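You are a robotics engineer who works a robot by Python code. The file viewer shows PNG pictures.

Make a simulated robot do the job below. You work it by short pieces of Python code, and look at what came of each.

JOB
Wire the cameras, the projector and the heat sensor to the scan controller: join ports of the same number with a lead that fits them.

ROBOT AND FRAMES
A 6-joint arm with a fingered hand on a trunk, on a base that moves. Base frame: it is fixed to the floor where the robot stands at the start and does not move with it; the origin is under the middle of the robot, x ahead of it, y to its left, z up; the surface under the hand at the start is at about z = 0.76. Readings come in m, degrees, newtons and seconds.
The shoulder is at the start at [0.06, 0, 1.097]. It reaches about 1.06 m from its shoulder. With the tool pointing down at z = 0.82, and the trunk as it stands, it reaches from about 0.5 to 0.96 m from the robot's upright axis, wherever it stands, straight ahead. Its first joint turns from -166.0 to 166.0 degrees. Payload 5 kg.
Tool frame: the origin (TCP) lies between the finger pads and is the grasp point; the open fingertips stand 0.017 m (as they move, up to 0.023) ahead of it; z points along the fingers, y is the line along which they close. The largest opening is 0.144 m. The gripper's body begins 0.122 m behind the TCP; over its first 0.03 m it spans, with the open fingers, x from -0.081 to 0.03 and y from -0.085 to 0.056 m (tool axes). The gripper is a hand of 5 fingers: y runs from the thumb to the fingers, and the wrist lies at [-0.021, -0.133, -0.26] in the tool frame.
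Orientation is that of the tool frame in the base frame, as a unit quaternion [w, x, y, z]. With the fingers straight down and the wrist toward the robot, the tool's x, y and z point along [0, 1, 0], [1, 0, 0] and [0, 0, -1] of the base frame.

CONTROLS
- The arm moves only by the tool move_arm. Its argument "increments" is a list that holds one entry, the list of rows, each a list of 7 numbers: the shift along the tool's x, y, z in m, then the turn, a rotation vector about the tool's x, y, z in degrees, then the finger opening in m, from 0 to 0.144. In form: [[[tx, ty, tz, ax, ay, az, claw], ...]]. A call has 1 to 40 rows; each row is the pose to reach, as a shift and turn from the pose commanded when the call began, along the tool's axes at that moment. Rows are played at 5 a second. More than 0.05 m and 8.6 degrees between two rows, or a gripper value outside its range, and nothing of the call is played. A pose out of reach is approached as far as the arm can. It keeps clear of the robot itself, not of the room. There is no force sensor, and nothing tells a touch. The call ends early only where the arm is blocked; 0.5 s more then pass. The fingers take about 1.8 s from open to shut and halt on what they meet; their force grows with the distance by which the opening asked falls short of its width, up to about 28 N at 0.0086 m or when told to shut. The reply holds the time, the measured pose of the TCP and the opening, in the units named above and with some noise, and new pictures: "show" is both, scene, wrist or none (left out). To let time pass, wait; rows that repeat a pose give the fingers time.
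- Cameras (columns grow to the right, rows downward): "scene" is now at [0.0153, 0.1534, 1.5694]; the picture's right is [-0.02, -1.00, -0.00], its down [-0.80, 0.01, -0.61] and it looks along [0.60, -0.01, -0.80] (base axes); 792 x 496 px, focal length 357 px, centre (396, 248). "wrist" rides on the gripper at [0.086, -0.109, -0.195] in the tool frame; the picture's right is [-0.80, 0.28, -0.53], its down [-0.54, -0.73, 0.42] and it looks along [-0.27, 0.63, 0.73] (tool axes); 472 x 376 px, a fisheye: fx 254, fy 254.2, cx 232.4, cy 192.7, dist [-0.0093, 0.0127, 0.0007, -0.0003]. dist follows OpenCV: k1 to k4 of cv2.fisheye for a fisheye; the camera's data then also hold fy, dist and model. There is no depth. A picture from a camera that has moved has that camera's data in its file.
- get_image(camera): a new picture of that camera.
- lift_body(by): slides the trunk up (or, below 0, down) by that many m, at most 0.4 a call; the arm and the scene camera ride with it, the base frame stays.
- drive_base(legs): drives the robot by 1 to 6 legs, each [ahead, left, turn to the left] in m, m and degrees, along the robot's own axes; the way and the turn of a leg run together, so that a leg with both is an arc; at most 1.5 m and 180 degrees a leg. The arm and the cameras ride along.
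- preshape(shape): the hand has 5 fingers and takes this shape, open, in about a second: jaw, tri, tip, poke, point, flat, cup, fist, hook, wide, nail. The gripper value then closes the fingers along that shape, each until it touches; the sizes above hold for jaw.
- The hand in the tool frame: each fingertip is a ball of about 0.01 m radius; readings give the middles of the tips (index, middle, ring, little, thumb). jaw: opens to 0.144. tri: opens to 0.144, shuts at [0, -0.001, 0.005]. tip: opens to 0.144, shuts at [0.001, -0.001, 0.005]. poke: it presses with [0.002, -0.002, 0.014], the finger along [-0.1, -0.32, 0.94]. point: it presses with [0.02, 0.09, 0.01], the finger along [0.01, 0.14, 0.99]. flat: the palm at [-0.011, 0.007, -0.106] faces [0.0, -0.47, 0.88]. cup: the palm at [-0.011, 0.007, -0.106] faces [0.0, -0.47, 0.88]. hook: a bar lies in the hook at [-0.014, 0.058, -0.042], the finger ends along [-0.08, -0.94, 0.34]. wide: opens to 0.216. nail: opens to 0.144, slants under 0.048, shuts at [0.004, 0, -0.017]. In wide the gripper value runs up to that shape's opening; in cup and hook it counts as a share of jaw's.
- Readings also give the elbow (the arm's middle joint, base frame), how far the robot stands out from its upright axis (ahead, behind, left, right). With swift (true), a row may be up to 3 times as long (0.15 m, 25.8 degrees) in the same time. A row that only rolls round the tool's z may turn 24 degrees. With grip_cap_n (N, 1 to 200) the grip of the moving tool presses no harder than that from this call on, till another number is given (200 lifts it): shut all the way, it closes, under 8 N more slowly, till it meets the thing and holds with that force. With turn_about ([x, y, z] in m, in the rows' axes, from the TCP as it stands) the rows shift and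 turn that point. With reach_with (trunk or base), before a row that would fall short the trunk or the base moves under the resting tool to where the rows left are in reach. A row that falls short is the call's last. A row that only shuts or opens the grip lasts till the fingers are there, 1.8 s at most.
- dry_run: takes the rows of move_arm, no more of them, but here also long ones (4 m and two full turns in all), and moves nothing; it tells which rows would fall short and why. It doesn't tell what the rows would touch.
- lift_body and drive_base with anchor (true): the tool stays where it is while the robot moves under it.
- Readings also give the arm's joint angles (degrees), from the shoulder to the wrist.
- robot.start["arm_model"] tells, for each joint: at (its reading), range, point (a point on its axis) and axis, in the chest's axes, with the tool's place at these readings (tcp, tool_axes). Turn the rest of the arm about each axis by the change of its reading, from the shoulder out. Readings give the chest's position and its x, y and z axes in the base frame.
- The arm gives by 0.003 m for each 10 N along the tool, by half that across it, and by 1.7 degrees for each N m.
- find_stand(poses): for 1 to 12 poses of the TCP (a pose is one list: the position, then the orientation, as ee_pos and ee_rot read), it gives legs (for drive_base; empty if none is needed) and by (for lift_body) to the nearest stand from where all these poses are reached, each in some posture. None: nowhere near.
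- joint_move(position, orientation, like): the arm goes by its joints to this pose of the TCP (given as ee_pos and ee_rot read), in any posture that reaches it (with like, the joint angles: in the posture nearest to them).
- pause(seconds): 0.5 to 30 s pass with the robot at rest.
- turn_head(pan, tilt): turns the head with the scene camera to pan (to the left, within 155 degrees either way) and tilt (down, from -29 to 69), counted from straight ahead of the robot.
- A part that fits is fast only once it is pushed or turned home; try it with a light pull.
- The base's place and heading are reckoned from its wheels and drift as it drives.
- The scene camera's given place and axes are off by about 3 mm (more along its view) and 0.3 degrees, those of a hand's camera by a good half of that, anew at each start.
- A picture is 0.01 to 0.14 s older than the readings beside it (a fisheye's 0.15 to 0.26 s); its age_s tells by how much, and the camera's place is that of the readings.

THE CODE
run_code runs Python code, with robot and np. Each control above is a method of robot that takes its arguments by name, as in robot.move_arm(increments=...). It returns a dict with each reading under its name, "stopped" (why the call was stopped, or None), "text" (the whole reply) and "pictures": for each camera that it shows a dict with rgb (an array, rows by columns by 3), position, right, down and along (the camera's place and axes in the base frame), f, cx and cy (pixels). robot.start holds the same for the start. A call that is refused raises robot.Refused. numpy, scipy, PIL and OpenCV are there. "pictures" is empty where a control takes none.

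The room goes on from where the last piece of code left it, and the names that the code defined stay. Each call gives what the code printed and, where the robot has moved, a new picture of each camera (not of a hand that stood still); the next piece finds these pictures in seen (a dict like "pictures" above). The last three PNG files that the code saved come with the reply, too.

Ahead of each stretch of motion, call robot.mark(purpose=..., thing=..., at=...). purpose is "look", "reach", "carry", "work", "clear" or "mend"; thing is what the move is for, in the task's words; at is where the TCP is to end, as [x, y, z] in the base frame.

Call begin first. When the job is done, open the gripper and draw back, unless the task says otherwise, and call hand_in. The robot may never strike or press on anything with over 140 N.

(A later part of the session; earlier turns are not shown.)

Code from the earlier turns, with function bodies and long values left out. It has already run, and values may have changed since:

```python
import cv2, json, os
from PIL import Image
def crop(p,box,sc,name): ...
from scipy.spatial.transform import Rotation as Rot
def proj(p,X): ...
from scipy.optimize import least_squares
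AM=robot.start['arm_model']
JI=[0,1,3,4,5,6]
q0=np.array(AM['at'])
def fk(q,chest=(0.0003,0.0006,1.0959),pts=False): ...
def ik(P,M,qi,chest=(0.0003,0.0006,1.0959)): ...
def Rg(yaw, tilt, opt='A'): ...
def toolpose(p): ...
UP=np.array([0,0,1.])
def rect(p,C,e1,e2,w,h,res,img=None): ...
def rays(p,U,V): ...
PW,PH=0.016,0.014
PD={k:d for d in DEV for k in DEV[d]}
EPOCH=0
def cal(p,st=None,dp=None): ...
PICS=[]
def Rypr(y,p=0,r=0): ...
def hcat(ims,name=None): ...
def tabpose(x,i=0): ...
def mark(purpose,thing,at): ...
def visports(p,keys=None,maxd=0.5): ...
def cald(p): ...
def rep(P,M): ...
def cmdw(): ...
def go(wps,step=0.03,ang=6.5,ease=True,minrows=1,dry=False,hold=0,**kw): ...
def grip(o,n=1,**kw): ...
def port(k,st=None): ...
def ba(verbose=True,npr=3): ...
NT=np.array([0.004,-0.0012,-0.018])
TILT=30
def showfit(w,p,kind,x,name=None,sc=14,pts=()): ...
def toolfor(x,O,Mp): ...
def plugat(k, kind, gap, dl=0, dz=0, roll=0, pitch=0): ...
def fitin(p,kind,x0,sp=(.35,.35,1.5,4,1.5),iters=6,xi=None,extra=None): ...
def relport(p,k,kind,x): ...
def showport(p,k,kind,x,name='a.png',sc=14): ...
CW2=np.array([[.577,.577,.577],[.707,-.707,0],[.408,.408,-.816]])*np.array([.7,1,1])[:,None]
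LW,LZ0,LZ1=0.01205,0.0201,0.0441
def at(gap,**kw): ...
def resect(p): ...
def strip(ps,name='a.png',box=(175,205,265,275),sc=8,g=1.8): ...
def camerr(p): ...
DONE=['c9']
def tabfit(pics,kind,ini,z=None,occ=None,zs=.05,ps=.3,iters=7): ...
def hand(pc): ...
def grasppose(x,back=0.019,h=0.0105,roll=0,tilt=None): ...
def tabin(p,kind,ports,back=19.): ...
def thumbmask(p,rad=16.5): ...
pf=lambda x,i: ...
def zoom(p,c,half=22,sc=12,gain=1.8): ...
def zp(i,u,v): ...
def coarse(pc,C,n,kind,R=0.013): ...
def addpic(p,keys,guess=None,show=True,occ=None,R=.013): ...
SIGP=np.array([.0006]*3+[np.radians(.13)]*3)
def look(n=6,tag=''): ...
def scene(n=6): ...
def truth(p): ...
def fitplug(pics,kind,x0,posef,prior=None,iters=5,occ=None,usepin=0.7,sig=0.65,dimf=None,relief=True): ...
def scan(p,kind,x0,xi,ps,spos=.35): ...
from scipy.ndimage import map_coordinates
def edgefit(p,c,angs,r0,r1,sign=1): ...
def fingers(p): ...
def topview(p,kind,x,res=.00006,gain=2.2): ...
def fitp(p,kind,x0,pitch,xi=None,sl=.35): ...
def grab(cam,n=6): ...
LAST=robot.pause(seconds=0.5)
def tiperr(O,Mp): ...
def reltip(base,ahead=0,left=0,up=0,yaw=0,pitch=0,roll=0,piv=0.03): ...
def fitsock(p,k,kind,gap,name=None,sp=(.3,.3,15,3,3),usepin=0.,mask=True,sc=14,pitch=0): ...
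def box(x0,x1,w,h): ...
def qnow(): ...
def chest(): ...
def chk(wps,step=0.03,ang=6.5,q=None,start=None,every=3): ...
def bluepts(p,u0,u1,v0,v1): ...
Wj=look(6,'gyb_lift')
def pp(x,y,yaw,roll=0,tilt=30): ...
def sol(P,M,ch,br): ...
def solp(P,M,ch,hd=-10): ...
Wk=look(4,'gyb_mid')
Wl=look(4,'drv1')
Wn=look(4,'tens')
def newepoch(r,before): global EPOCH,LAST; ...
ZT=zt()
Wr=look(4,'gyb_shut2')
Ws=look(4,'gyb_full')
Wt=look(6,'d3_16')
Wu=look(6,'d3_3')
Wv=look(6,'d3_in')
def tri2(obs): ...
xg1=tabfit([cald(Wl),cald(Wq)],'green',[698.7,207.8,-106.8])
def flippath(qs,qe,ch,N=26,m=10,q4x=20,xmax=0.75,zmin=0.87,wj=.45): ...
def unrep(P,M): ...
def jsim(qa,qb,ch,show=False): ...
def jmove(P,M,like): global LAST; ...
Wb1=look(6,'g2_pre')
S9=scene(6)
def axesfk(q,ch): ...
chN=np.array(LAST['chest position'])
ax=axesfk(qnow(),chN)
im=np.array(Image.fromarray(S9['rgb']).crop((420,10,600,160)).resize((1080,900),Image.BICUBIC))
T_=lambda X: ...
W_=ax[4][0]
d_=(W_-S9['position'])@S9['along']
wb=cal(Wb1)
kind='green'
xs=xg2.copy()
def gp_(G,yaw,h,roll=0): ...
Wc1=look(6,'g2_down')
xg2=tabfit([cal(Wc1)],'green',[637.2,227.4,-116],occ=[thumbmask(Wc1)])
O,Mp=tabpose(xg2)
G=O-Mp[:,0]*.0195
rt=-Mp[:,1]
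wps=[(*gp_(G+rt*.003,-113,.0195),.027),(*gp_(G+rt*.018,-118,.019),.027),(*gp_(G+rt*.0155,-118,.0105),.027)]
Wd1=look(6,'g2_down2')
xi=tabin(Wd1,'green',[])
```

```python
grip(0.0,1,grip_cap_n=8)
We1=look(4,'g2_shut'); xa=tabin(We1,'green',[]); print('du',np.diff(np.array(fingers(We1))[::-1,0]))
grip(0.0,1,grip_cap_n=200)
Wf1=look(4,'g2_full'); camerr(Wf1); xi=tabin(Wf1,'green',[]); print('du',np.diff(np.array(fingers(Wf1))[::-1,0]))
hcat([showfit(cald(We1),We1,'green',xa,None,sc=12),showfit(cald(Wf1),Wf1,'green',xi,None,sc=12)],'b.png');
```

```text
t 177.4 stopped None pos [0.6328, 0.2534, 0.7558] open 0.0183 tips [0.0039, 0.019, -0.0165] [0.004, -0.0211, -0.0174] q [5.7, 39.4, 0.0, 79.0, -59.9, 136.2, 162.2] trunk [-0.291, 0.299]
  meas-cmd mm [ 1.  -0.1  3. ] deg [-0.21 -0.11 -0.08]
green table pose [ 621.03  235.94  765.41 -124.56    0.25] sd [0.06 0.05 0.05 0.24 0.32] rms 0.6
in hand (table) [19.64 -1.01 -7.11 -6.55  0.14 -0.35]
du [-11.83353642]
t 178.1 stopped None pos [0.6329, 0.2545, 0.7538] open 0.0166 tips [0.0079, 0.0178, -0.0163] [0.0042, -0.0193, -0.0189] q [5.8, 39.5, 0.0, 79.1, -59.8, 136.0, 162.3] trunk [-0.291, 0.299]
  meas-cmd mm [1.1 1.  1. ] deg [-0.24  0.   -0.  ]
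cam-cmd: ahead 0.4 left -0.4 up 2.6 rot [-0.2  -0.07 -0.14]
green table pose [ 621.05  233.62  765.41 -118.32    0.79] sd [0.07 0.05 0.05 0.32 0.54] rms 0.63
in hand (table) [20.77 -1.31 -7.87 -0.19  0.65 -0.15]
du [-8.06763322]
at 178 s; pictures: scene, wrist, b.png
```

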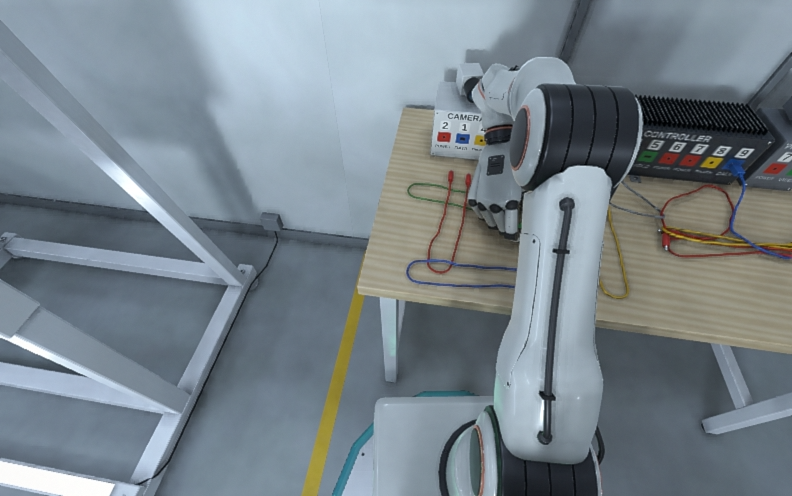

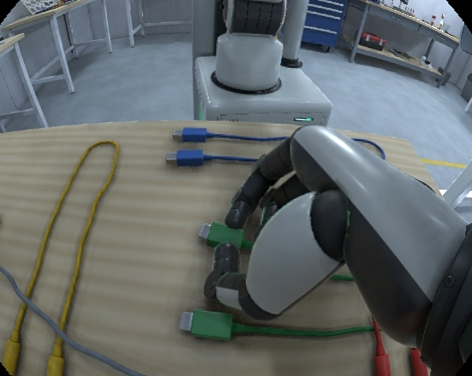

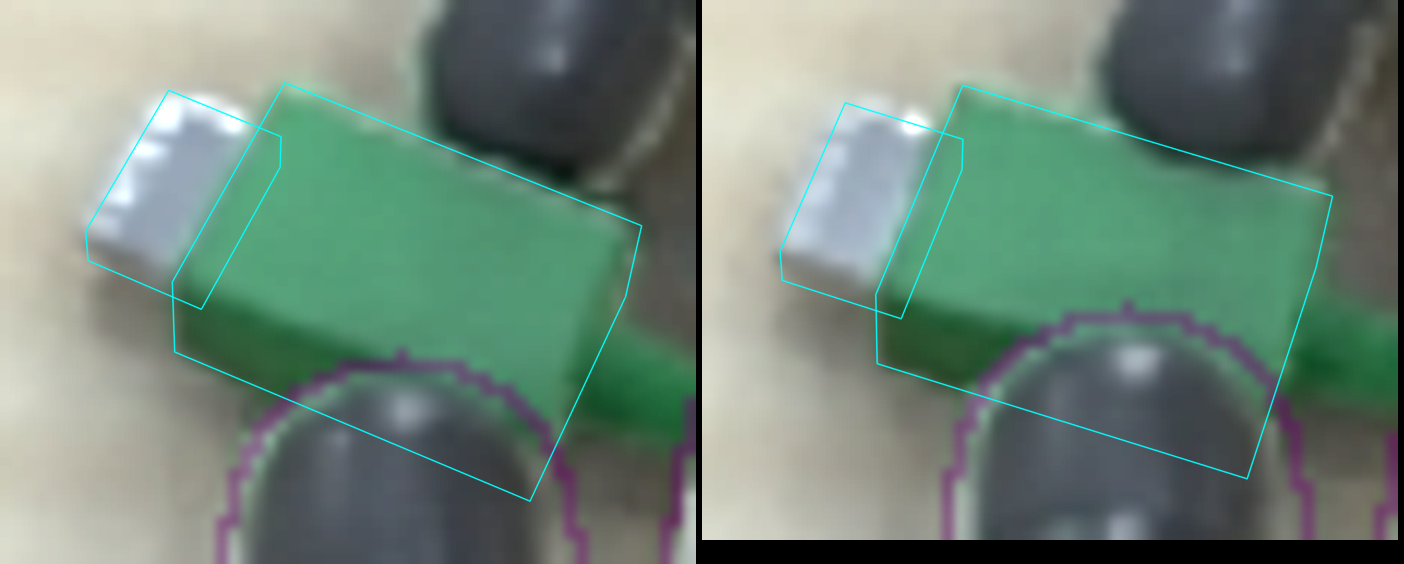

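```python
chN=np.array(LAST['chest position'])
for xy in ((0.69,0.20),(0.66,0.15)):
    q=qnow()
    for yw in range(-100,100,20):
        P,M=grasppose([xy[0]*1e3,xy[1]*1e3,765,yw,0],0.005); q2,e=ik(*rep(P,M),q,chN); print(xy,yw,q2.round(0),'%.3f'%e); q=q2
xi0=np.array([20.8,-1.1,-7.3,-0.2,0,0])
for kk in('c5','d5'):
    P,M=toolfor(xi0,*plugat(kk,'green',-0.012)); print(kk,ik(*rep(P,M),[40,40,0,70,-40,40,80],chN))
```

```text
(0.69, 0.2) -100 [  5.  45.   0.  71. -71. 134. 147.] 0.000
(0.69, 0.2) -80 [  1.  36.   0.  86. -69. 116. 148.] 0.000
(0.69, 0.2) -60 [ -1.  27.   0. 100. -70.  98. 148.] 0.000
(0.69, 0.2) -40 [ -2.  17.   0. 114. -73.  80. 148.] 0.000
(0.69, 0.2) -20 [  1.   9.   0. 126. -79.  61. 146.] 0.000
(0.69, 0.2) 0 [  8.   2.   0. 135. -86.  39. 145.] 0.000
(0.69, 0.2) 20 [  19.   -2.    0.  138. -100.   15.  149.] 0.000
(0.69, 0.2) 40 [ 30.   1.   0. 136. -77. -12. 117.] 0.000
(0.69, 0.2) 60 [ 38.   7.   0. 128. -94. -34. 125.] 0.000
(0.69, 0.2) 80 [  41.   16.    0.  116. -101.  -54.  126.] 0.000
(0.66, 0.15) -100 [ 10.  41.   0.  77. -69. 127. 149.] 0.000
(0.66, 0.15) -80 [  6.  32.   0.  92. -69. 110. 149.] 0.000
(0.66, 0.15) -60 [  4.  23.   0. 106. -71.  92. 149.] 0.000
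(0.66, 0.15) -40 [  5.  14.   0. 119. -75.  74. 148.] 0.000
(0.66, 0.15) -20 [  9.   5.   0. 130. -81.  54. 146.] 0.000
(0.66, 0.15) 0 [ 17.  -1.   0. 138. -89.  32. 145.] 0.000
(0.66, 0.15) 20 [  29.   -3.    0.  139. -117.    7.  163.] 0.000
(0.66, 0.15) 40 [ 39.   1.   0. 135. -85. -19. 122.] 0.000
(0.66, 0.15) 60 [ 46.   9.   0. 126. -96. -41. 125.] 0.000
(0.66, 0.15) 80 [  48.   18.    0.  114. -102.  -60.  126.] 0.000
c5 (array([ 30.96719401,  23.82577322,   0.        ,  95.78236959, -62.54027763,  36.24587642, 109.37319591]), np.float64(8.57094650798913e-11))
d5 (array([ 54.94747822,  58.044259  ,   0.        ,  39.51222291, -24.62068681,  43.6411274 ,  50.89598107]), np.float64(3.172715963574662e-12))
at 178 s; pictures: none, as the robot has not moved
```

```python
k='c5'; n=port(k)[1]; lft=np.cross(UP,n)
Pt,Mt=toolfor(xi0,*plugat(k,kind,0.016)); P,M=cmdw()
wps=[(P+UP*.03+np.array([-.004,-.012,0]),M,0.0),(np.array([0.645,0.09,0.83]),Rg(-65,30),0.0),(Pt-n*.035+lft*.012+UP*.008,Rg(-16,30),0.0),(Pt,Mt,0.0)]
chk(wps,step=.03)
mark('carry','green lead, plug to controller port 5',Pt)
go(wps,step=0.03)
Wg1=look(6,'c5_16')
addpic(Wg1,visports(Wg1,['c1','c2','c4','c5','c6','c7','c8','d7','d5'])); ba(npr=1); truth(Wg1)
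x1=fitin(Wg1,'green',xi0,sp=(.7,.1,6,6,2)); relport(Wg1,k,kind,x1); showport(Wg1,k,kind,x1,'b.png',sc=12); print('du',np.diff(np.array(fingers(Wg1))[::-1,0]))
Image.fromarray(Wg1['rgb']).resize((944,752),Image.BICUBIC).save('a.png')
```

```text
0 [0.626 0.243 0.766] [  6.  39.   0.  79. -61. 138. 160.] 
3 [0.626 0.203 0.804] [  6.  33.   0.  83. -70. 136. 149.] 
6 [0.633 0.152 0.822] [  7.  26.   0.  90. -73. 122. 142.] 
9 [0.643 0.099 0.83 ] [ 10.  20.   0.  99. -74. 104. 137.] 
12 [0.659 0.051 0.829] [ 15.  14.   0. 106. -74.  83. 133.] 
15 [0.688 0.004 0.824] [ 23.  13.   0. 109. -73.  61. 127.] 
18 [ 0.731 -0.04   0.815] [ 30.  16.   0. 106. -68.  39. 117.] 
20 [ 0.757 -0.053  0.809] [ 32.  20.   0. 101. -64.  34. 112.] 
rows 21 max joint step 7.6
t 183.0 stopped None pos [0.7615, -0.0487, 0.8069] open 0.0136 tips [0.0039, 0.0155, -0.0162] [0.0062, -0.0187, -0.0177] q [31.8, 20.1, 0.0, 101.2, -63.9, 34.1, 111.2] trunk [-0.291, 0.299]
  meas-cmd mm [ 0.7 -1.6 -1.7] deg [0.15 0.21 0.35]
c4 [ 0.19 -1.36] rms 3.1  | c5 [-0.33 -1.27] rms 2.7  | c6 [-0.63 -1.28] rms 2.6  | c7 [-1.48 -1.53] rms 3.6  | c8 [-1.99 -1.59] rms 5.8  | 
w [ 1.53  1.96 -0.41] [-0.22  0.16 -0.17] sd [0.25 0.7  0.86] [0.04 0.04 0.04]
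s [3.72 0.94 4.61] [-0.37  0.04 -0.07] z 0.8189 +- 0.0011 ctl [ 0.7965 -0.06  ] -9.88 ep {3: [-3.16, -7.88, 0.06]}
  c5_16 5 rms px 0.04 max 0.08 [-0.02  0.22  0.27] [-0.054 -0.001 -0.005]
true-cmd (ahead,left,up) [ 1.53 -1.5  -2.58] rot [0.04 0.08 0.31]
in hand [21.55  0.63 -7.31 -2.81  8.89  2.9 ] rms 0.47
tip: ahead -13.48 left -1.86 up 2.01  ypr [-2.27  8.81  2.94]
du [-11.70494254]
at 183 s; pictures: scene, wrist, b.png, a.png
```

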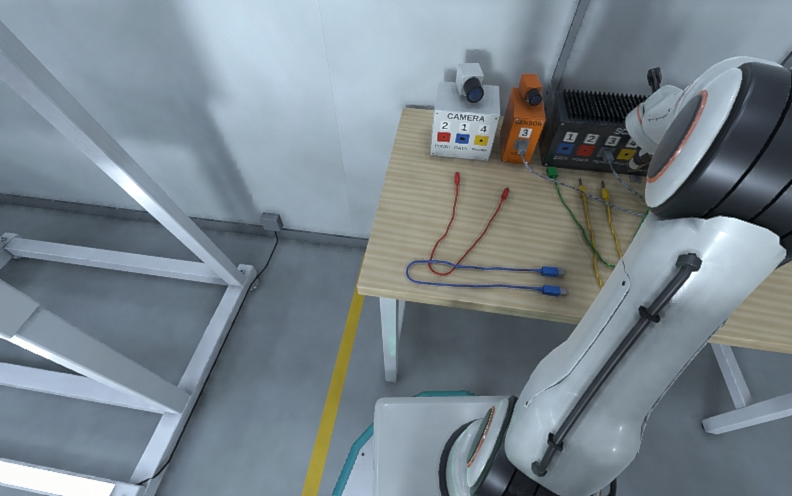

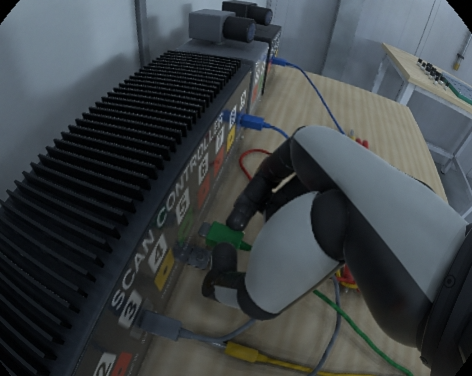

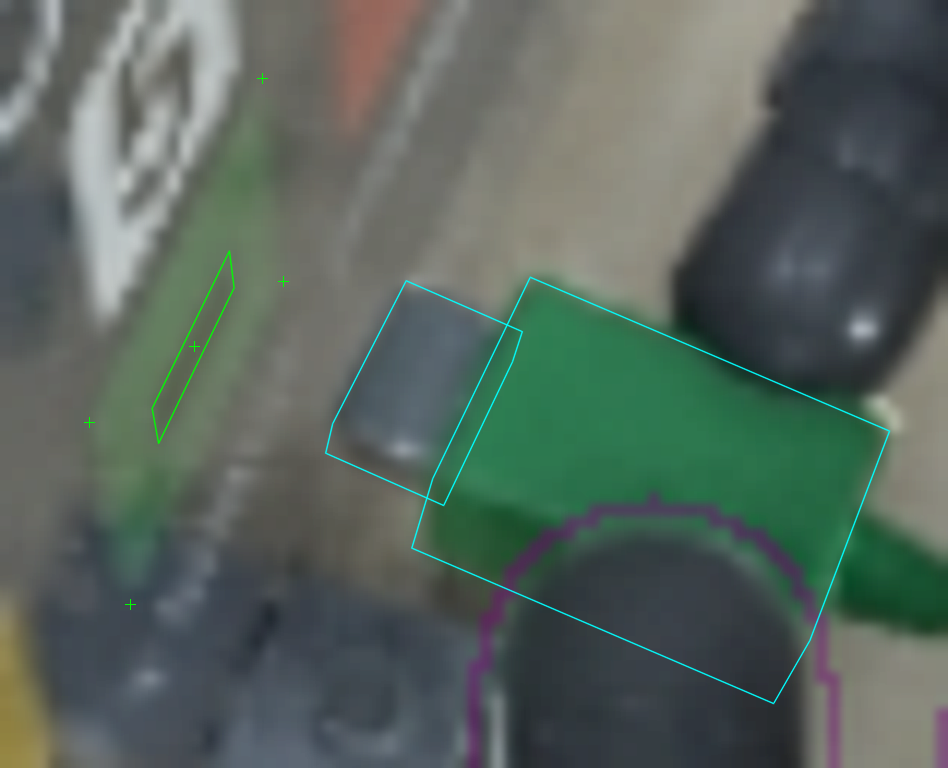

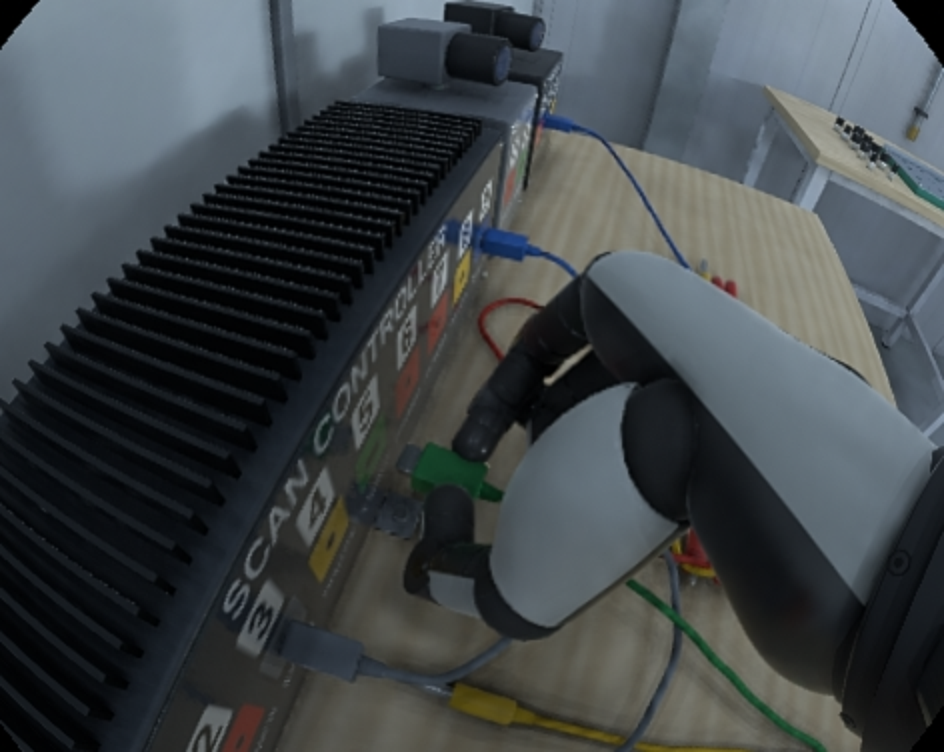

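```python
xs_=[fitp(Wg1,'green',np.array([21.5,0,-7.3,-6,0,0.]),pt,sl=3) for pt in (0,3,6)]
ims=[topview(Wf1,'green',xi)]+[topview(Wg1,'green',x_,gain=3) for x_ in xs_]
Image.fromarray(np.vstack([np.hstack(ims[:2]),np.hstack(ims[2:])])).save('a.png')
strip([We1,Wf1,Wg1],'b.png',box=(193,212,262,262),sc=7,g=2.0);
S10=scene(6); crop(S10,(420,120,660,300),5,'c.png')
```

```text
in hand [21.35  0.58 -7.31 -7.72  0.01  0.18] rms 0.44 du -11.70
in hand [21.43  0.61 -7.31 -6.17  3.    0.47] rms 0.43 du -11.70
in hand [21.46  0.63 -7.31 -4.45  6.    0.87] rms 0.43 du -11.70
at 183 s; pictures: a.png, b.png, c.png
```

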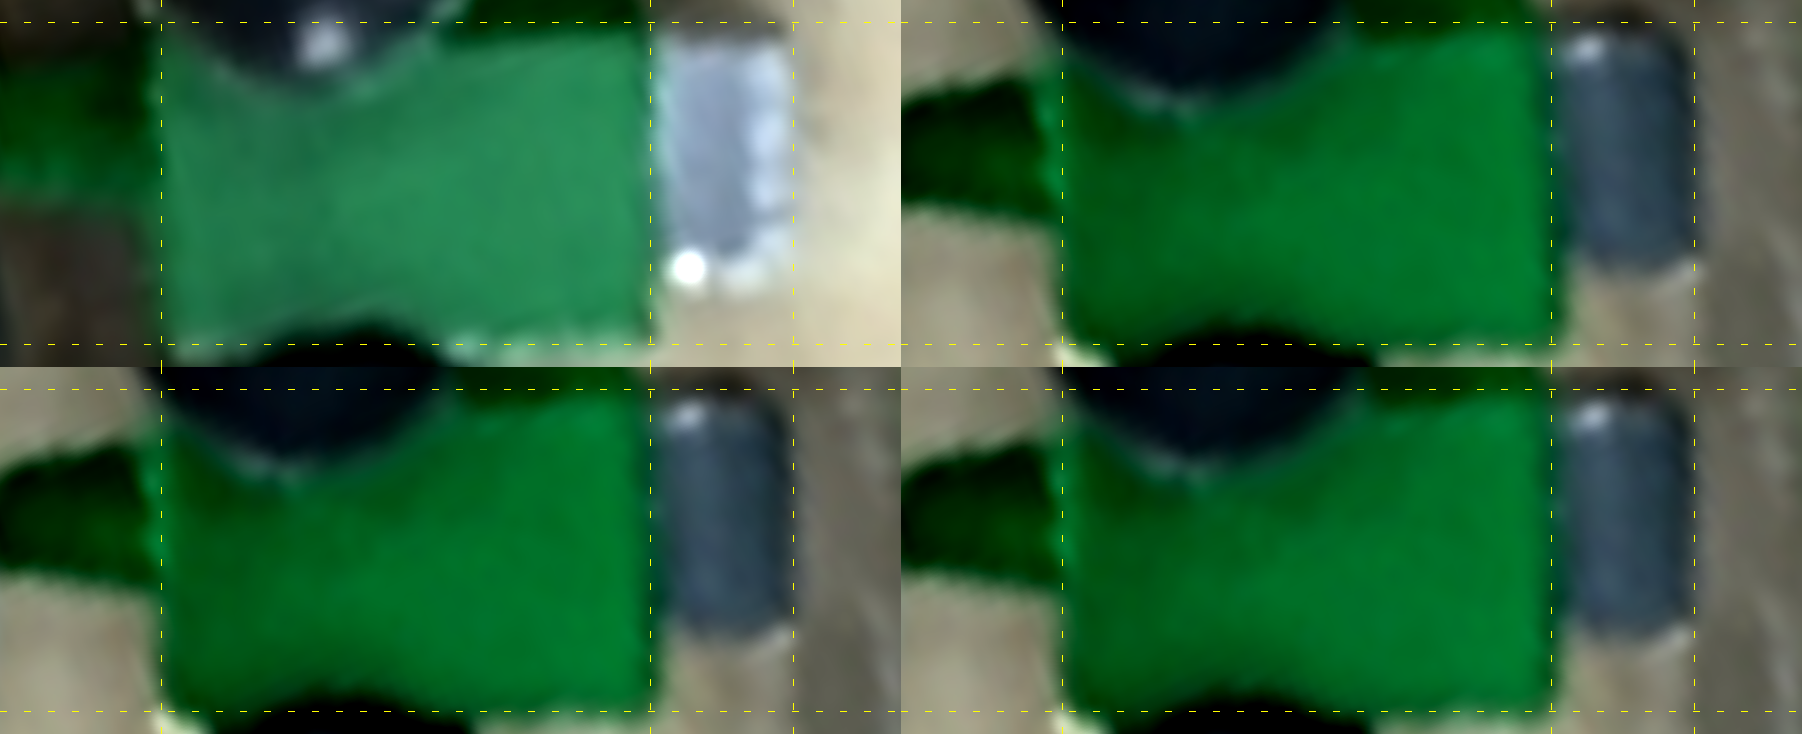

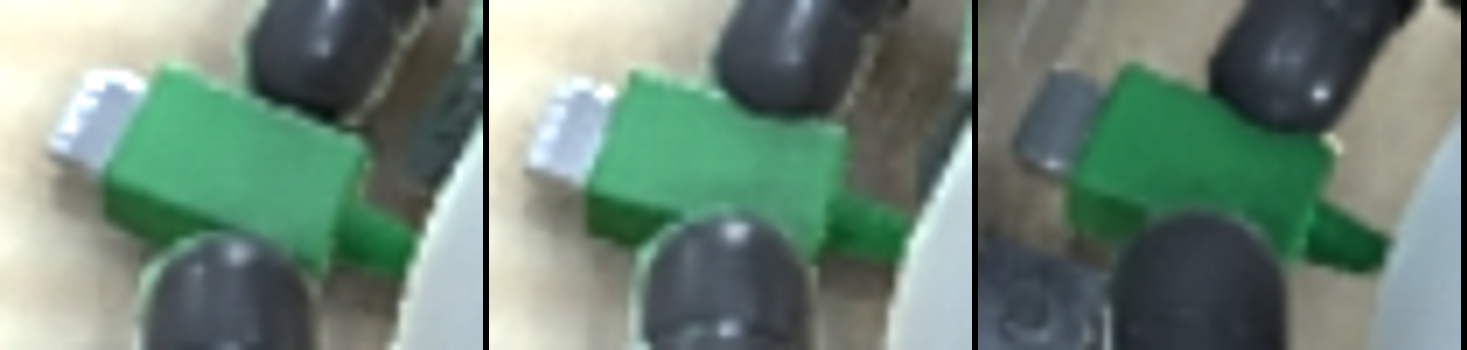

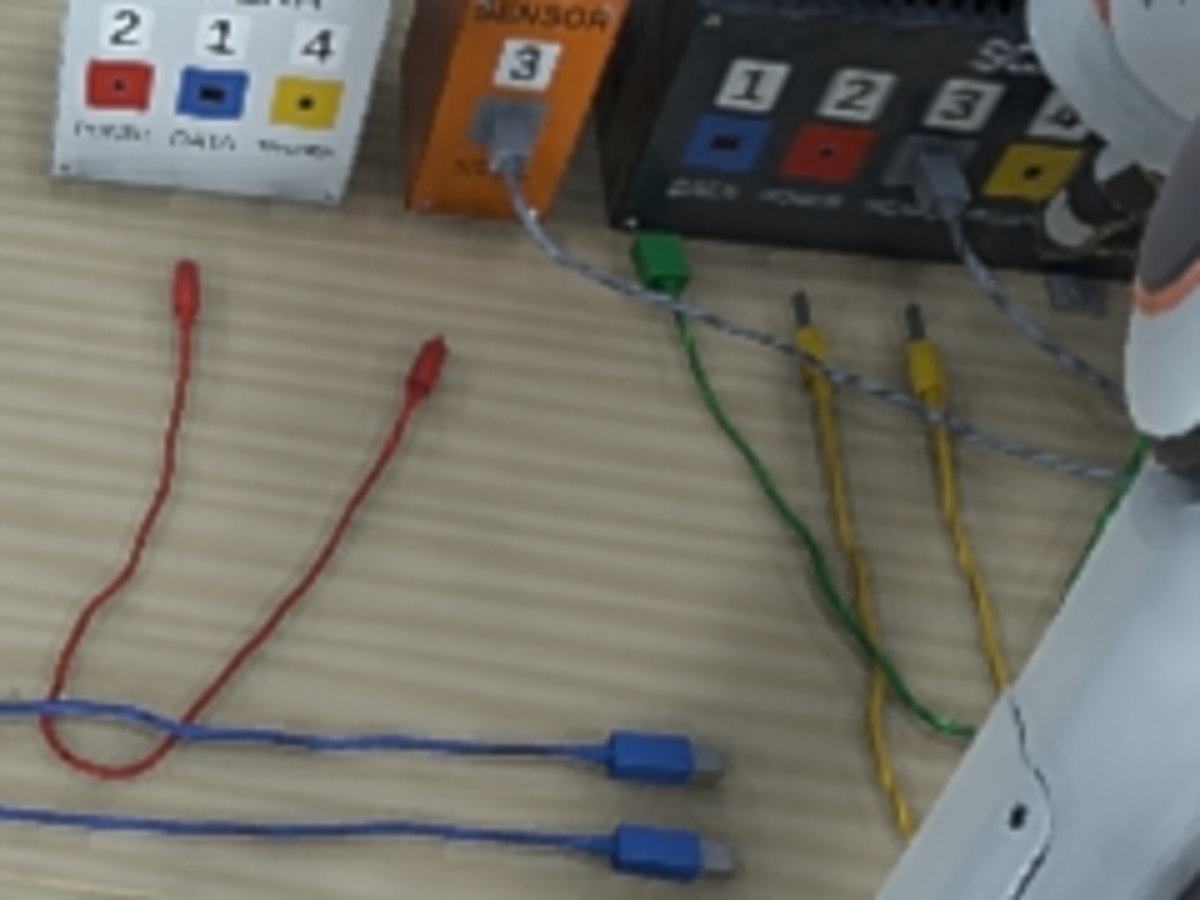

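```python
x1=fitp(Wg1,'green',np.array([21.5,0.4,-7.7,-6,0,0.]),3.0,sl=3)
O,Mp=relport(Wg1,k,kind,x1); REF=(O,Mp,cmdw())
P,M=at(0.006,dl=-0.0002,pitch=1.0)
mark('work','green lead, plug into controller port 5',P)
go([(P,M,0.0)],step=0.007)
Wh1=look(6,'c5_6')
addpic(Wh1,['c4','c5','c6','c7','c8']); resect(Wh1); truth(Wh1); camerr(Wh1)
x2=fitp(Wh1,'green',x1,3.0,sl=3); relport(Wh1,k,kind,x2); showport(Wh1,k,kind,x2,'b.png',sc=14)
```

```text
in hand [21.48  0.4  -7.71 -6.21  3.    0.43] rms 0.43 du -11.70
tip: ahead -13.35 left -3.88 up -1.47  ypr [-5.66  2.92  0.47]
t 184.0 stopped None pos [0.7685, -0.0489, 0.8111] open 0.0146 tips [0.0039, 0.0155, -0.0162] [0.0045, -0.0193, -0.0176] q [32.9, 20.3, 0.0, 99.6, -57.4, 31.2, 101.0] trunk [-0.291, 0.299]
  meas-cmd mm [ 0.7 -1.6  0.2] deg [ 0.09 -0.24 -0.01]
c4 [-0.48  5.21] rms 3.4  | c5 [0.21 5.15] rms 3.2  | c6 [1.65 5.07] rms 2.1  | c7 [1.84 5.1 ] rms 3.9  | c8 [2.52 5.32] rms 6.3  | 
resect [ 0.5   0.95 -0.54] [-0.31 -0.04 -0.11] px [ 0.02  0.02 -0.11  0.18  0.17 -0.33 -0.04  0.03 -0.05  0.13]
true-cmd (ahead,left,up) [ 0.96 -0.39  0.56] rot [ 0.46 -0.2   0.05]
cam-cmd: ahead 2.3 left -2.1 up 1.3 rot [ 0.12 -0.38 -0.03]
in hand [21.22  0.56 -7.71 -4.6   3.01  0.7 ] rms 0.37 du -11.06
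tip: ahead -6.87 left 1.69 up 3.32  ypr [1.33 1.28 0.73]
at 184 s; pictures: scene, wrist, b.png
```

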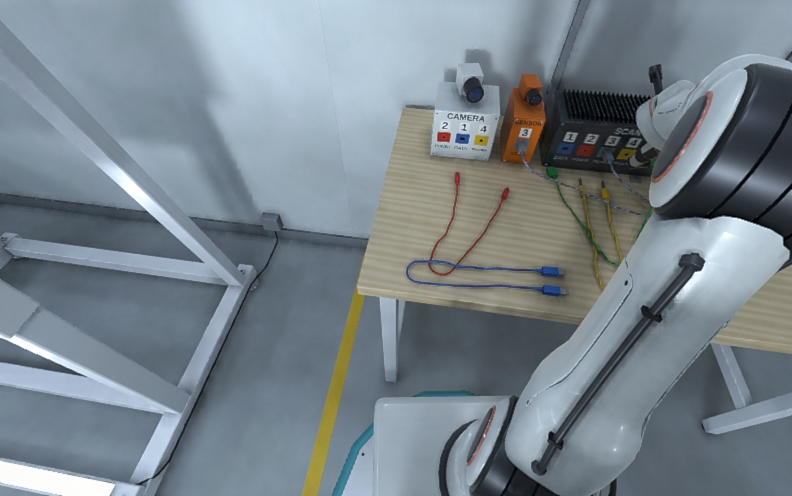

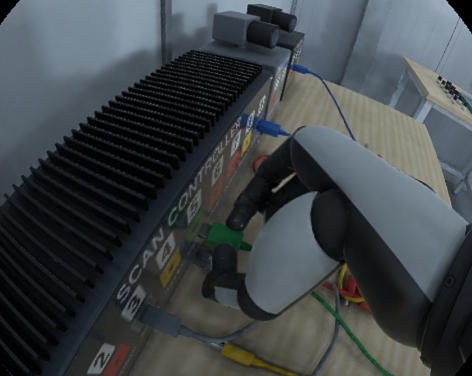

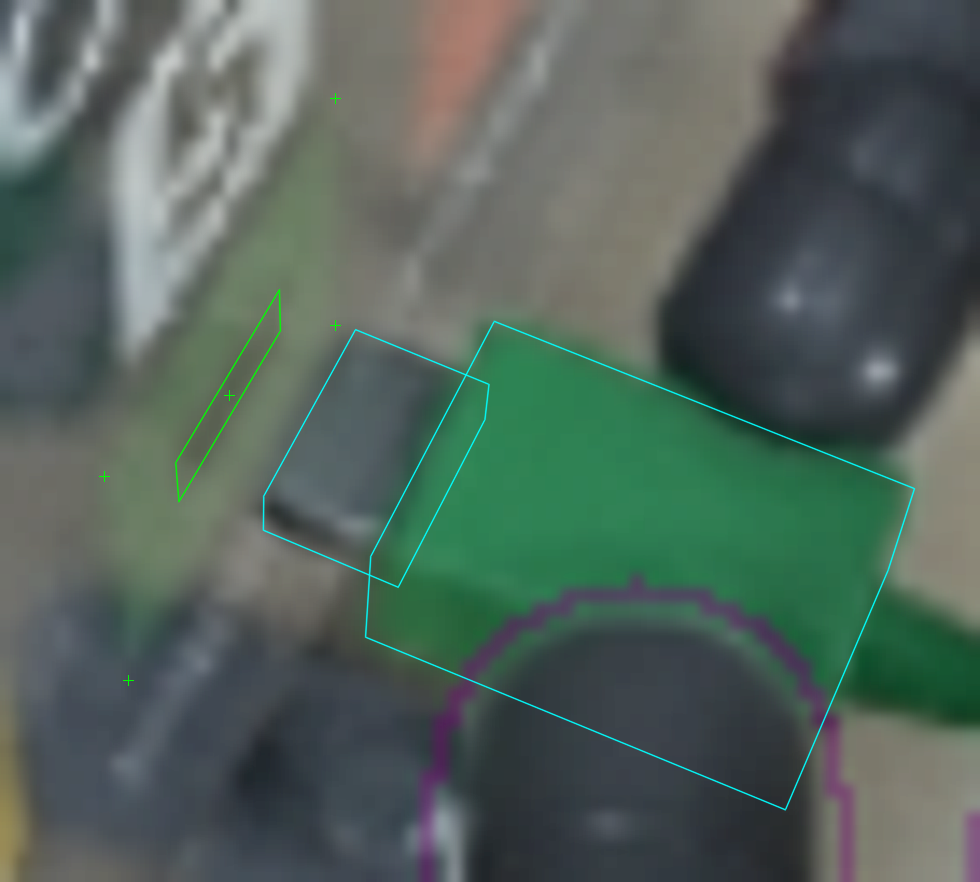

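```python
PICS[:]=[q for q in PICS if q is not Wh1]
print([(p_.get('tag'),p_.get('model','')[:1],len(p_['obs'])) for p_ in PICS]); print(SIGP,LW,LZ0,LZ1,PW,PH)
C5,n5=port('c5'); l5=np.cross(UP,n5)
def front(p,a0,a1,b0=-.03,b1=.075,res=.0004):
    im,A,B=rect(cald(p),C5+l5*(a0+a1)/2+UP*(b0+b1)/2,-l5,-UP,(a1-a0)/2,(b1-b0)/2,res); return np.clip(im,0,255).astype(np.uint8)
ims=[front(p_,-.23,.23) for p_ in (Wl,Wk,Wg1)]+[front(Wn,.04,.5),front(Wj,-.55,-.09)]
w_=min(i.shape[1] for i in ims); Image.fromarray(np.vstack([i[:,:w_] for i in ims])).save('a.png')
for q_ in ([31.8,20.1,0,101.2,-63.9,34.1,111.2],[32.9,20.3,0,99.6,-57.4,31.2,101.0]): print(fk(np.array(q_),chN)[0].round(4))
print(Wg1['cmd'][0],Wh1['cmd'][0],toolpose(Wg1)[0],toolpose(Wh1)[0])
```

```text
[('s0', '', 18), ('start', 'f', 15), ('v1', 'f', 9), ('pre1', 'f', 7), ('down1', 'f', 7), ('shut1', 'f', 7), ('pre2', 'f', 7), ('shut15', 'f', 7), ('ease', 'f', 7), ('lift2', 'f', 8), ('pre_b2a', 'f', 3), ('down_b2a', 'f', 2), ('shut_b2a', 'f', 2), ('lift_b2a', 'f', 2), ('pre_c9', 'f', 3), ('in_c9', 'f', 2), ('pre_b2b', 'f', 6), ('shut', 'f', 4), ('pre_d9', 'f', 3), ('in_d9', 'f', 2), ('back_d9', 'f', 2), ('in_d9b', 'f', 2), ('home_d9', 'f', 2), ('pull_d9', 'f', 2), ('regrip_open', 'f', 2), ('regrip', 'f', 2), ('push_d9', 'f', 2), ('push2_d9', 'f', 1), ('pull_c9', 'f', 2), ('push3_d9', 'f', 1), ('pull2_d9', 'f', 1), ('heap1', 'f', 5), ('pre_gya', 'f', 7), ('s_gya', '', 5), ('slide_gya', 'f', 7), ('slide2_gya', 'f', 5), ('set_gya', 'f', 6), ('shut2_gya', 'f', 6), ('down3_gya', 'f', 5), ('shut4_gya', 'f', 5), ('pre_c3', 'f', 4), ('near_c3', 'f', 4), ('near_c3b', 'f', 4), ('in_c3', 'f', 3), ('in2_c3', 'f', 3), ('in3_c3', 'f', 3), ('in4_c3', 'f', 2), ('gyb_pre', 'f', 8), ('gyb_down', 'f', 6), ('gyb_lift', 'f', 6), ('drv1', 'f',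 5), ('drv2', 'f', 4), ('tens', 'f', 7), ('gyb_down2', 'f', 4), ('gyb_find', 'f', 6), ('gyb_find2', 'f', 4), ('gyb_shut2', 'f', 5), ('gyb_full', 'f', 5), ('d3_16', 'f', 5), ('c5_16', 'f', 5)]
[0.0006     0.0006     0.0006     0.00226893 0.00226893 0.00226893] 0.01205 0.0201 0.0441 0.016 0.014
[ 0.7633 -0.0445  0.8083]
[ 0.7709 -0.0442  0.8138]
[ 0.76078595 -0.04714988  0.80857057] [ 0.76777676 -0.04730601  0.8109174 ] [ 0.76205296 -0.04904311  0.80643681] [ 0.76972094 -0.04977896  0.8122304 ]
at 184 s; pictures: a.png
```

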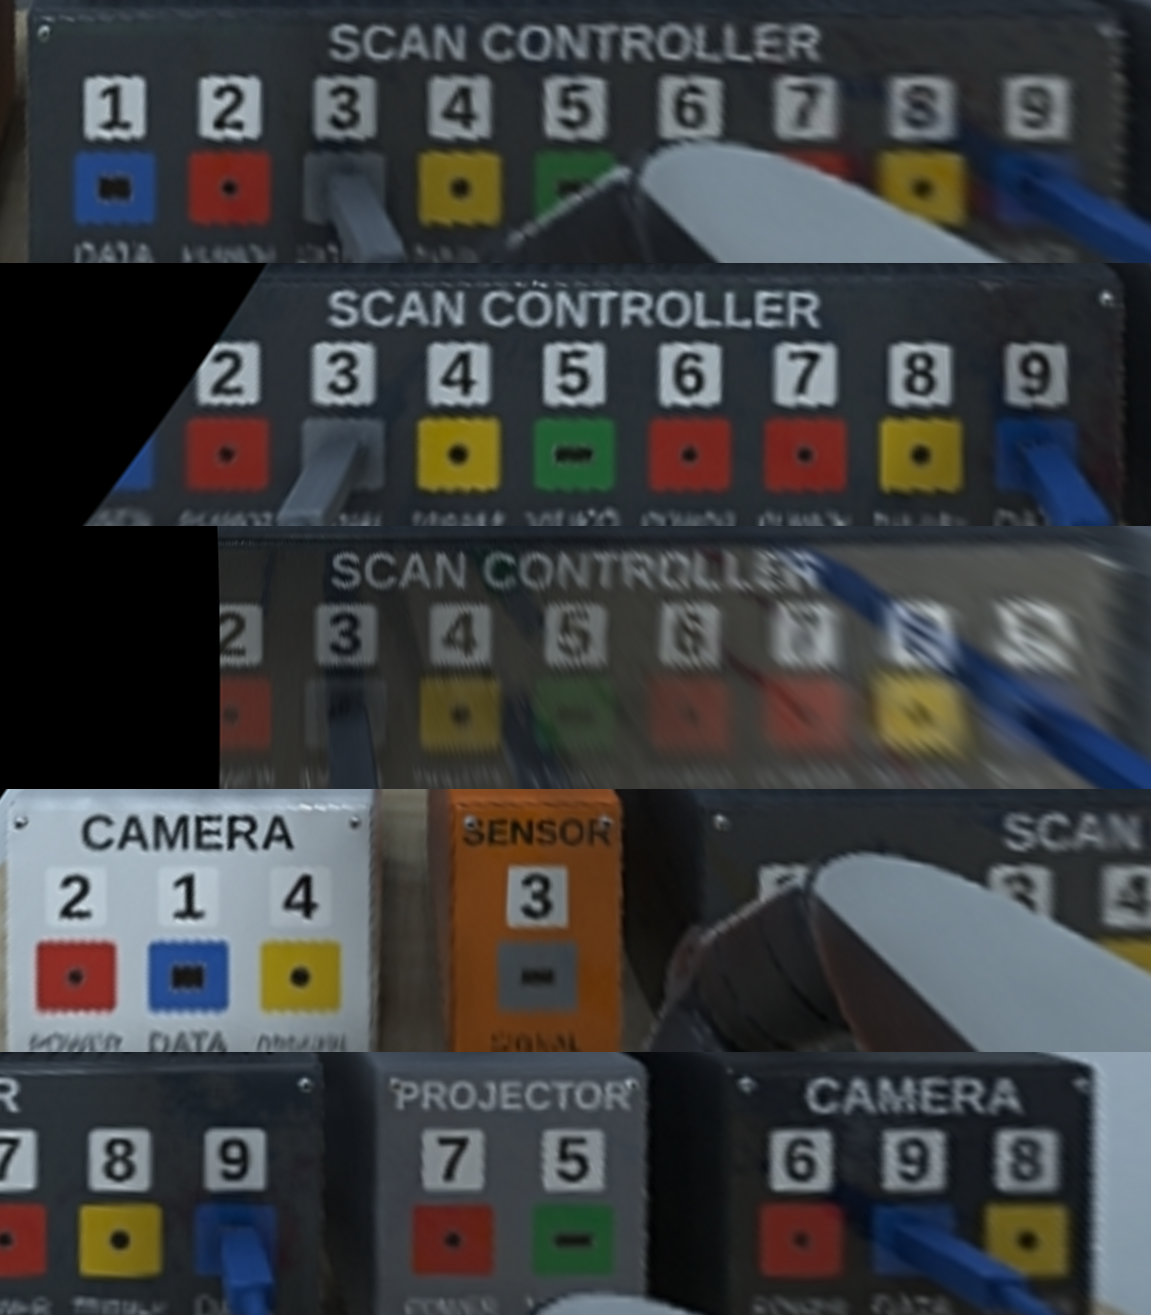

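```python
from scipy.ndimage import gaussian_filter as gf
addpic(Wk,['c2','c4','c5','c6','c7','c8'],show=False); resect(Wk)
def handmask(p):
    m=np.zeros(p['rgb'].shape[:2],np.uint8)
    cv2.fillPoly(m,[np.array([[222,226],[230,196],[250,152],[286,132],[296,120],[326,120],[380,160],[424,178],[472,215],[472,376],[410,376],[330,300],[280,326],[240,322],[198,300],[200,268],[208,246],[222,236]],np.int32)],1); return m>0
PAT={}
for kk in PD:
    C,nn=port(kk); PAT['L'+kk]=dict(k=kk,a=0,b=.0321,w=.0175,h=.0150); PAT['P'+kk]=dict(k=kk,a=0,b=0,w=.021,h=.0165)
for i,a_ in enumerate((-.08,-.04,0,.04,.08)): PAT['Tc%d'%i]=dict(k='c5',a=a_,b=.0575,w=.02,h=.0095)
for nm,kk,as_,w_ in(('l','d1',(-.023,.023),.023),('s','d3',(0,),.021),('p','d7',(-.002,-.044),.02),('r','d9',(-.023,.023),.023)):
    for i,a_ in enumerate(as_): PAT['T%s%d'%(nm,i)]=dict(k=kk,a=a_,b=.0575,w=w_,h=.0095)
def patC(t):
    C,nn=port(t['k']); l=np.cross(UP,nn); return C+l*t['a']+UP*t['b'],nn,l
RES=.0003; MG=.006
def patview(p,t):
    w=cald(p); C,nn,l=patC(t); cs=proj(w,np.array([C+a*l*t['w']+b*UP*t['h'] for a in(-1,0,1) for b in(-1,0,1)]))
    ok=(cs[:,0]>4).all() and (cs[:,0]<467).all() and (cs[:,1]>4).all() and (cs[:,1]<371).all() and (np.hypot(cs[:,0]-232,cs[:,1]-192)<268).all()
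    if not ok: return 0,0
    d=C-w['position']; D=np.linalg.norm(d); return d@nn/D/D, HM[cs[:,1].astype(int),cs[:,0].astype(int)].mean()
HM=handmask(Wk)
REFS=[p_ for p_ in PICS if p_.get('model')=='fisheye' and len(p_['obs'])>=5 and p_['tag'] not in('start','v1')]
for nm,t in PAT.items():
    c=[(patview(p_,t),p_) for p_ in REFS]; c=sorted([(v[0],i,p_) for i,(v,p_) in enumerate(c) if v[0]>0 and v[1]==0 and (nm[0]=='T' or t['k'] in p_['obs'] or nm[0]=='L')],key=lambda z:-z[0])[:3]
    if not c: t['T']=None; print('no ref',nm); continue
    c=[z for z in c if z[0]>.8*c[0][0]]; C,nn,l=patC(t)
    im=np.mean([rect(cald(p_),C,l,UP,t['w']+MG,t['h']+MG,RES)[0] for _,_,p_ in c],0); m=int(MG/RES); X=im[m:-m,m:-m].reshape(-1,3)
    v=np.linalg.svd(X-X.mean(0),full_matrices=False)[2][0]; T=(im-X.mean(0))@v; t['T']=(T/T[m:-m,m:-m].std()).astype(np.float32); t['ref']=[(p_['tag'],round(s,1)) for s,_,p_ in c]
def patfit(p,t,w,ss=3,occ=None):
    C,nn,l=patC(t); cs=proj(w,np.array([C+a*l*t['w']+b*UP*t['h'] for a in(-1,1) for b in(-1,1)]))
    u0,v0=np.maximum(np.floor(cs.min(0)).astype(int)-4,0);u1,v1=np.minimum(np.ceil(cs.max(0)).astype(int)+5,[472,376])
    U,V=np.meshgrid(u0-.5+(np.arange((u1-u0)*ss)+.5)/ss,v0-.5+(np.arange((v1-v0)*ss)+.5)/ss)
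    D=rays(w,U,V); X=w['position']+D*(((C-w['position'])@nn)/np.maximum(D@nn,1e-3))[...,None]-C; A=X@l;B=X[...,2]
    R=cv2.remap(t['T'],((A+t['w']+MG)/RES).astype(np.float32),((B+t['h']+MG)/RES).astype(np.float32),cv2.INTER_LINEAR,borderMode=cv2.BORDER_REPLICATE); R=gf(R,.62*ss)
    Ac,Bc=A[1::ss,1::ss],B[1::ss,1::ss]; m=(abs(Ac)<t['w'])&(abs(Bc)<t['h'])&~(HM if occ is None else HM|occ)[v0:v1,u0:u1]
    if m.sum()<25: return None
    vv,uu=np.nonzero(m); I=p['rgb'][v0:v1,u0:u1].astype(float)[m]@CW2.T; a,b=Ac[m]/t['w'],Bc[m]/t['h']; sm=[np.ones(len(a)),a,b,a*a,a*b,b*b]
    def f(x):
        T=map_coordinates(R,[(vv-x[1])*ss+1,(uu-x[0])*ss+1],order=1,mode='nearest'); M=np.stack(sm+[T,T*a],1); c=np.linalg.lstsq(M,I,rcond=None)[0]; return (M@c-I).ravel()/4
    g=[(np.sum(f([du,dv])**2),du,dv) for du in(-1.5,-.75,0,.75,1.5) for dv in(-1.5,-.75,0,.75,1.5)]; x0=np.array(min(g)[1:])+1e-3
    r=least_squares(f,x0,loss='soft_l1',max_nfev=12,diff_step=None); s2=np.mean(r.fun**2)*3
    M=np.stack(sm,1); tot=np.mean(((M@np.linalg.lstsq(M,I,rcond=None)[0]-I)/4)**2)
    cov=np.linalg.inv(r.jac.T@r.jac+1e-6*np.eye(2))*s2*2+np.eye(2)*.04**2
    return proj(w,C)+r.x,cov,1-np.mean(r.fun**2)/tot
def fix(p,skip=(),show=True,sig=(.0015,.004),its=3,occ=None):
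    p.setdefault('ep',EPOCH); dp=p.get('dp',np.zeros(6)).copy(); sg=np.r_[[sig[0]]*3,[sig[1]]*3]
    for it in range(its):
        p['dp']=dp; w=cald(p); ob=[]
        for nm,t in PAT.items():
            if t['T'] is None or nm in skip or (nm[0]=='P' and t['k'] in DONE): continue
            s,o=patview(p,t); C,nn,l=patC(t); D=np.linalg.norm(C-w['position'])
            if s*D<.055 or D>.55 or o>.35: continue
            z=patfit(p,t,w,occ=occ)
            if z and z[2]>.35: ob.append((nm,C,z[0],np.linalg.cholesky(np.linalg.inv(z[1])).T,z[2]))
        if len(ob)<2: print('fix: too few'); return
        PP=np.array([o[1] for o in ob]); uv=np.array([o[2] for o in ob]); Wt_=np.array([o[3] for o in ob])
        r=least_squares(lambda d:np.r_[d/sg,np.einsum('nij,nj->ni',Wt_,proj(cal(p,dp=d),PP)-uv).ravel()],dp,x_scale=1e-3,loss='cauchy',f_scale=2.); dp=r.x
    p['dp']=dp; cov=np.linalg.inv(r.jac.T@r.jac)
    G=[]
    for j in range(6):
        e=np.zeros(6);e[j]=1e-5; P1,M1=hand(cal(p,dp=dp+e)); P0,M0=hand(cal(p,dp=dp)); G.append((P1+M1@NT-P0-M0@NT)/1e-5)
    F=np.stack([n5,l5,UP],1); G=np.array(G)@F; sd=np.sqrt(np.diag(G.T@cov@G))*1e3; e=proj(cal(p,dp=dp),PP)-uv
    if show: print('fix',p.get('tag'),len(ob),'dp',(dp[:3]*1e3).round(2),np.degrees(dp[3:]).round(2),'pinch sd',sd.round(2),'px rms %.2f'%np.sqrt(np.median((e**2).sum(1))),[(o[0],x.round(1).tolist()) for o,x in zip(ob,e) if np.linalg.norm(x)>.35])
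for W_ in (Wg1,Wh1,Wt,Wu,Wv,Wr,Ws):
    truth(W_); old=W_['dp'].copy(); fix(W_); truth(W_)
```

```text
resect [-0.31 -0.45  0.4 ] [ 0.13  0.02 -0.02] px [ 0.01  0.02  0.03 -0.04  0.02  0.01 -0.04 -0.   -0.04  0.01  0.02 -0.01]
true-cmd (ahead,left,up) [ 1.53 -1.5  -2.58] rot [0.04 0.08 0.31]
fix c5_16 20 dp [-0.54  0.1  -0.09] [-0.06  0.14 -0.09] pinch sd [0.03 0.03 0.06] px rms 0.03 [('Pd5', [1.5, -1.5]), ('Tp0', [-0.9, 0.1]), ('Tp1', [0.6, -0.8])]
true-cmd (ahead,left,up) [ 1.45 -1.37 -2.23] rot [-0.    0.22  0.28]
true-cmd (ahead,left,up) [ 0.96 -0.39  0.56] rot [ 0.46 -0.2   0.05]
fix c5_6 22 dp [ 0.23  2.23 -0.34] [-0.1   0.02 -0.1 ] pinch sd [0.03 0.03 0.06] px rms 0.03 [('Pc5', [-0.6, 0.7]), ('Pd7', [0.7, -0.8]), ('Ld6', [-0.8, -0.0]), ('Tp0', [-0.8, 1.5]), ('Tp1', [1.5, -0.0])]
true-cmd (ahead,left,up) [ 0.88 -0.24 -0.02] rot [ 0.25 -0.23  0.02]
true-cmd (ahead,left,up) [-0.51  0.01  1.55] rot [ 0.1  -0.05 -0.12]
fix d3_16 20 dp [ 0.5  -0.19 -0.45] [-0.14 -0.02 -0.07] pinch sd [0.03 0.02 0.06] px rms 0.13 [('Pc4', [-0.2, 0.9]), ('Lc5', [0.5, -0.9]), ('Lc6', [-0.0, -0.7]), ('Pc6', [-0.0, -0.7]), ('Lc7', [0.8, -1.4]), ('Pc7', [-0.8, 2.1]), ('Tc1', [0.0, -1.6]), ('Tc2', [-1.6, 1.5]), ('Tc4', [0.4, -0.4])]
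true-cmd (ahead,left,up) [-0.54  0.01  1.48] rot [ 0.01 -0.04 -0.16]
true-cmd (ahead,left,up) [-0.89  0.18  0.03] rot [ 0.62 -0.04  0.23]
fix d3_3 14 dp [0.07 0.06 0.21] [ 0.1  -0.03 -0.08] pinch sd [0.04 0.04 0.08] px rms 0.54 [('Lc1', [-0.0, 0.8]), ('Pc2', [1.4, -0.0]), ('Lc4', [-0.1, 0.7]), ('Pc4', [-0.8, 1.4]), ('Pc7', [-1.6, -0.9]), ('Tc2', [0.7, 1.5]), ('Tc4', [-1.7, -0.3])]
true-cmd (ahead,left,up) [-0.88  0.16  0.26] rot [ 0.19 -0.04  0.19]
true-cmd (ahead,left,up) [-1.21 -0.31  0.16] rot [ 0.24 -0.1  -0.3 ]
fix d3_in 13 dp [-0.72 -0.08 -0.92] [ 0.13 -0.07  0.12] pinch sd [0.05 0.07 0.16] px rms 0.28 [('Pc1', [-0.0, -0.9]), ('Pc2', [1.5, -1.8]), ('Pc5', [-0.7, 0.2]), ('Lc6', [0.2, -0.7]), ('Pc6', [0.9, -2.9]), ('Tc2', [-0.6, -1.5])]
true-cmd (ahead,left,up) [-1.38 -0.19  1.37] rot [ 0.09 -0.13 -0.33]
true-cmd (ahead,left,up) [ 0.   -0.51  2.53] rot [ 0.01 -0.02  0.07]
fix gyb_shut2 21 dp [-0.53  0.62  0.4 ] [0.03 0.04 0.05] pinch sd [0.09 0.05 0.11] px rms 0.02 []
true-cmd (ahead,left,up) [ 0.21 -0.56  2.29] rot [ 0.01 -0.07  0.06]
true-cmd (ahead,left,up) [ 0.3  -0.74  3.18] rot [-0.    0.04  0.13]
fix gyb_full 21 dp [-0.19  0.76  0.81] [-0.01  0.02  0.04] pinch sd [0.1  0.05 0.11] px rms 0.01 []
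true-cmd (ahead,left,up) [ 0.52 -0.75  2.85] rot [-0.02 -0.04  0.09]
at 184 s; pictures: none, as the robot has not moved
```

```python
x2=fitp(Wh1,'green',x1,3.0,sl=3); O,Mp=relport(Wh1,k,kind,x2); REF=(O,Mp,cmdw())
P,M=at(0.0025,dl=-0.0001,pitch=1.0)
go([(P,M,0.0)],step=0.003,hold=1)
Wi1=look(6,'c5_2'); Wi1['dp']=np.zeros(6); fix(Wi1,skip=['P'+k]); truth(Wi1)
x3=fitp(Wi1,'green',x2,3.0,sl=3); relport(Wi1,k,kind,x3); showport(Wi1,k,kind,x3,'b.png',sc=14)
```

```text
in hand [21.22  0.56 -7.71 -4.6   3.01  0.7 ] rms 0.37 du -11.06
tip: ahead -6.94 left 1.81 up 2.76  ypr [1.32 1.31 0.52]
t 185.0 stopped None pos [0.7734, -0.0491, 0.8072] open 0.0146 tips [0.0039, 0.0155, -0.0162] [0.0045, -0.0193, -0.0176] q [32.1, 21.5, 0.0, 98.6, -59.8, 33.5, 103.2] trunk [-0.291, 0.299]
  meas-cmd mm [ 1.6  0.3 -1.1] deg [ 0.24 -0.04 -0.18]
fix c5_2 18 dp [-0.21 -0.44  0.26] [-0.22  0.07  0.01] pinch sd [0.03 0.04 0.06] px rms 0.01 [('Pd7', [-0.8, 0.7]), ('Ld5', [0.8, -1.7]), ('Tp0', [-1.6, 1.2]), ('Tp1', [1.5, -1.5])]
true-cmd (ahead,left,up) [ 0.38 -0.05 -1.59] rot [ 0.31  0.03 -0.19]
in hand [21.27  0.56 -7.72 -4.6   3.01  0.96] rms 0.37 du -11.24
tip: ahead -2.98 left -0.00 up -1.71  ypr [-0.22  0.73  0.32]
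at 185 s; pictures: scene, wrist, b.png
```

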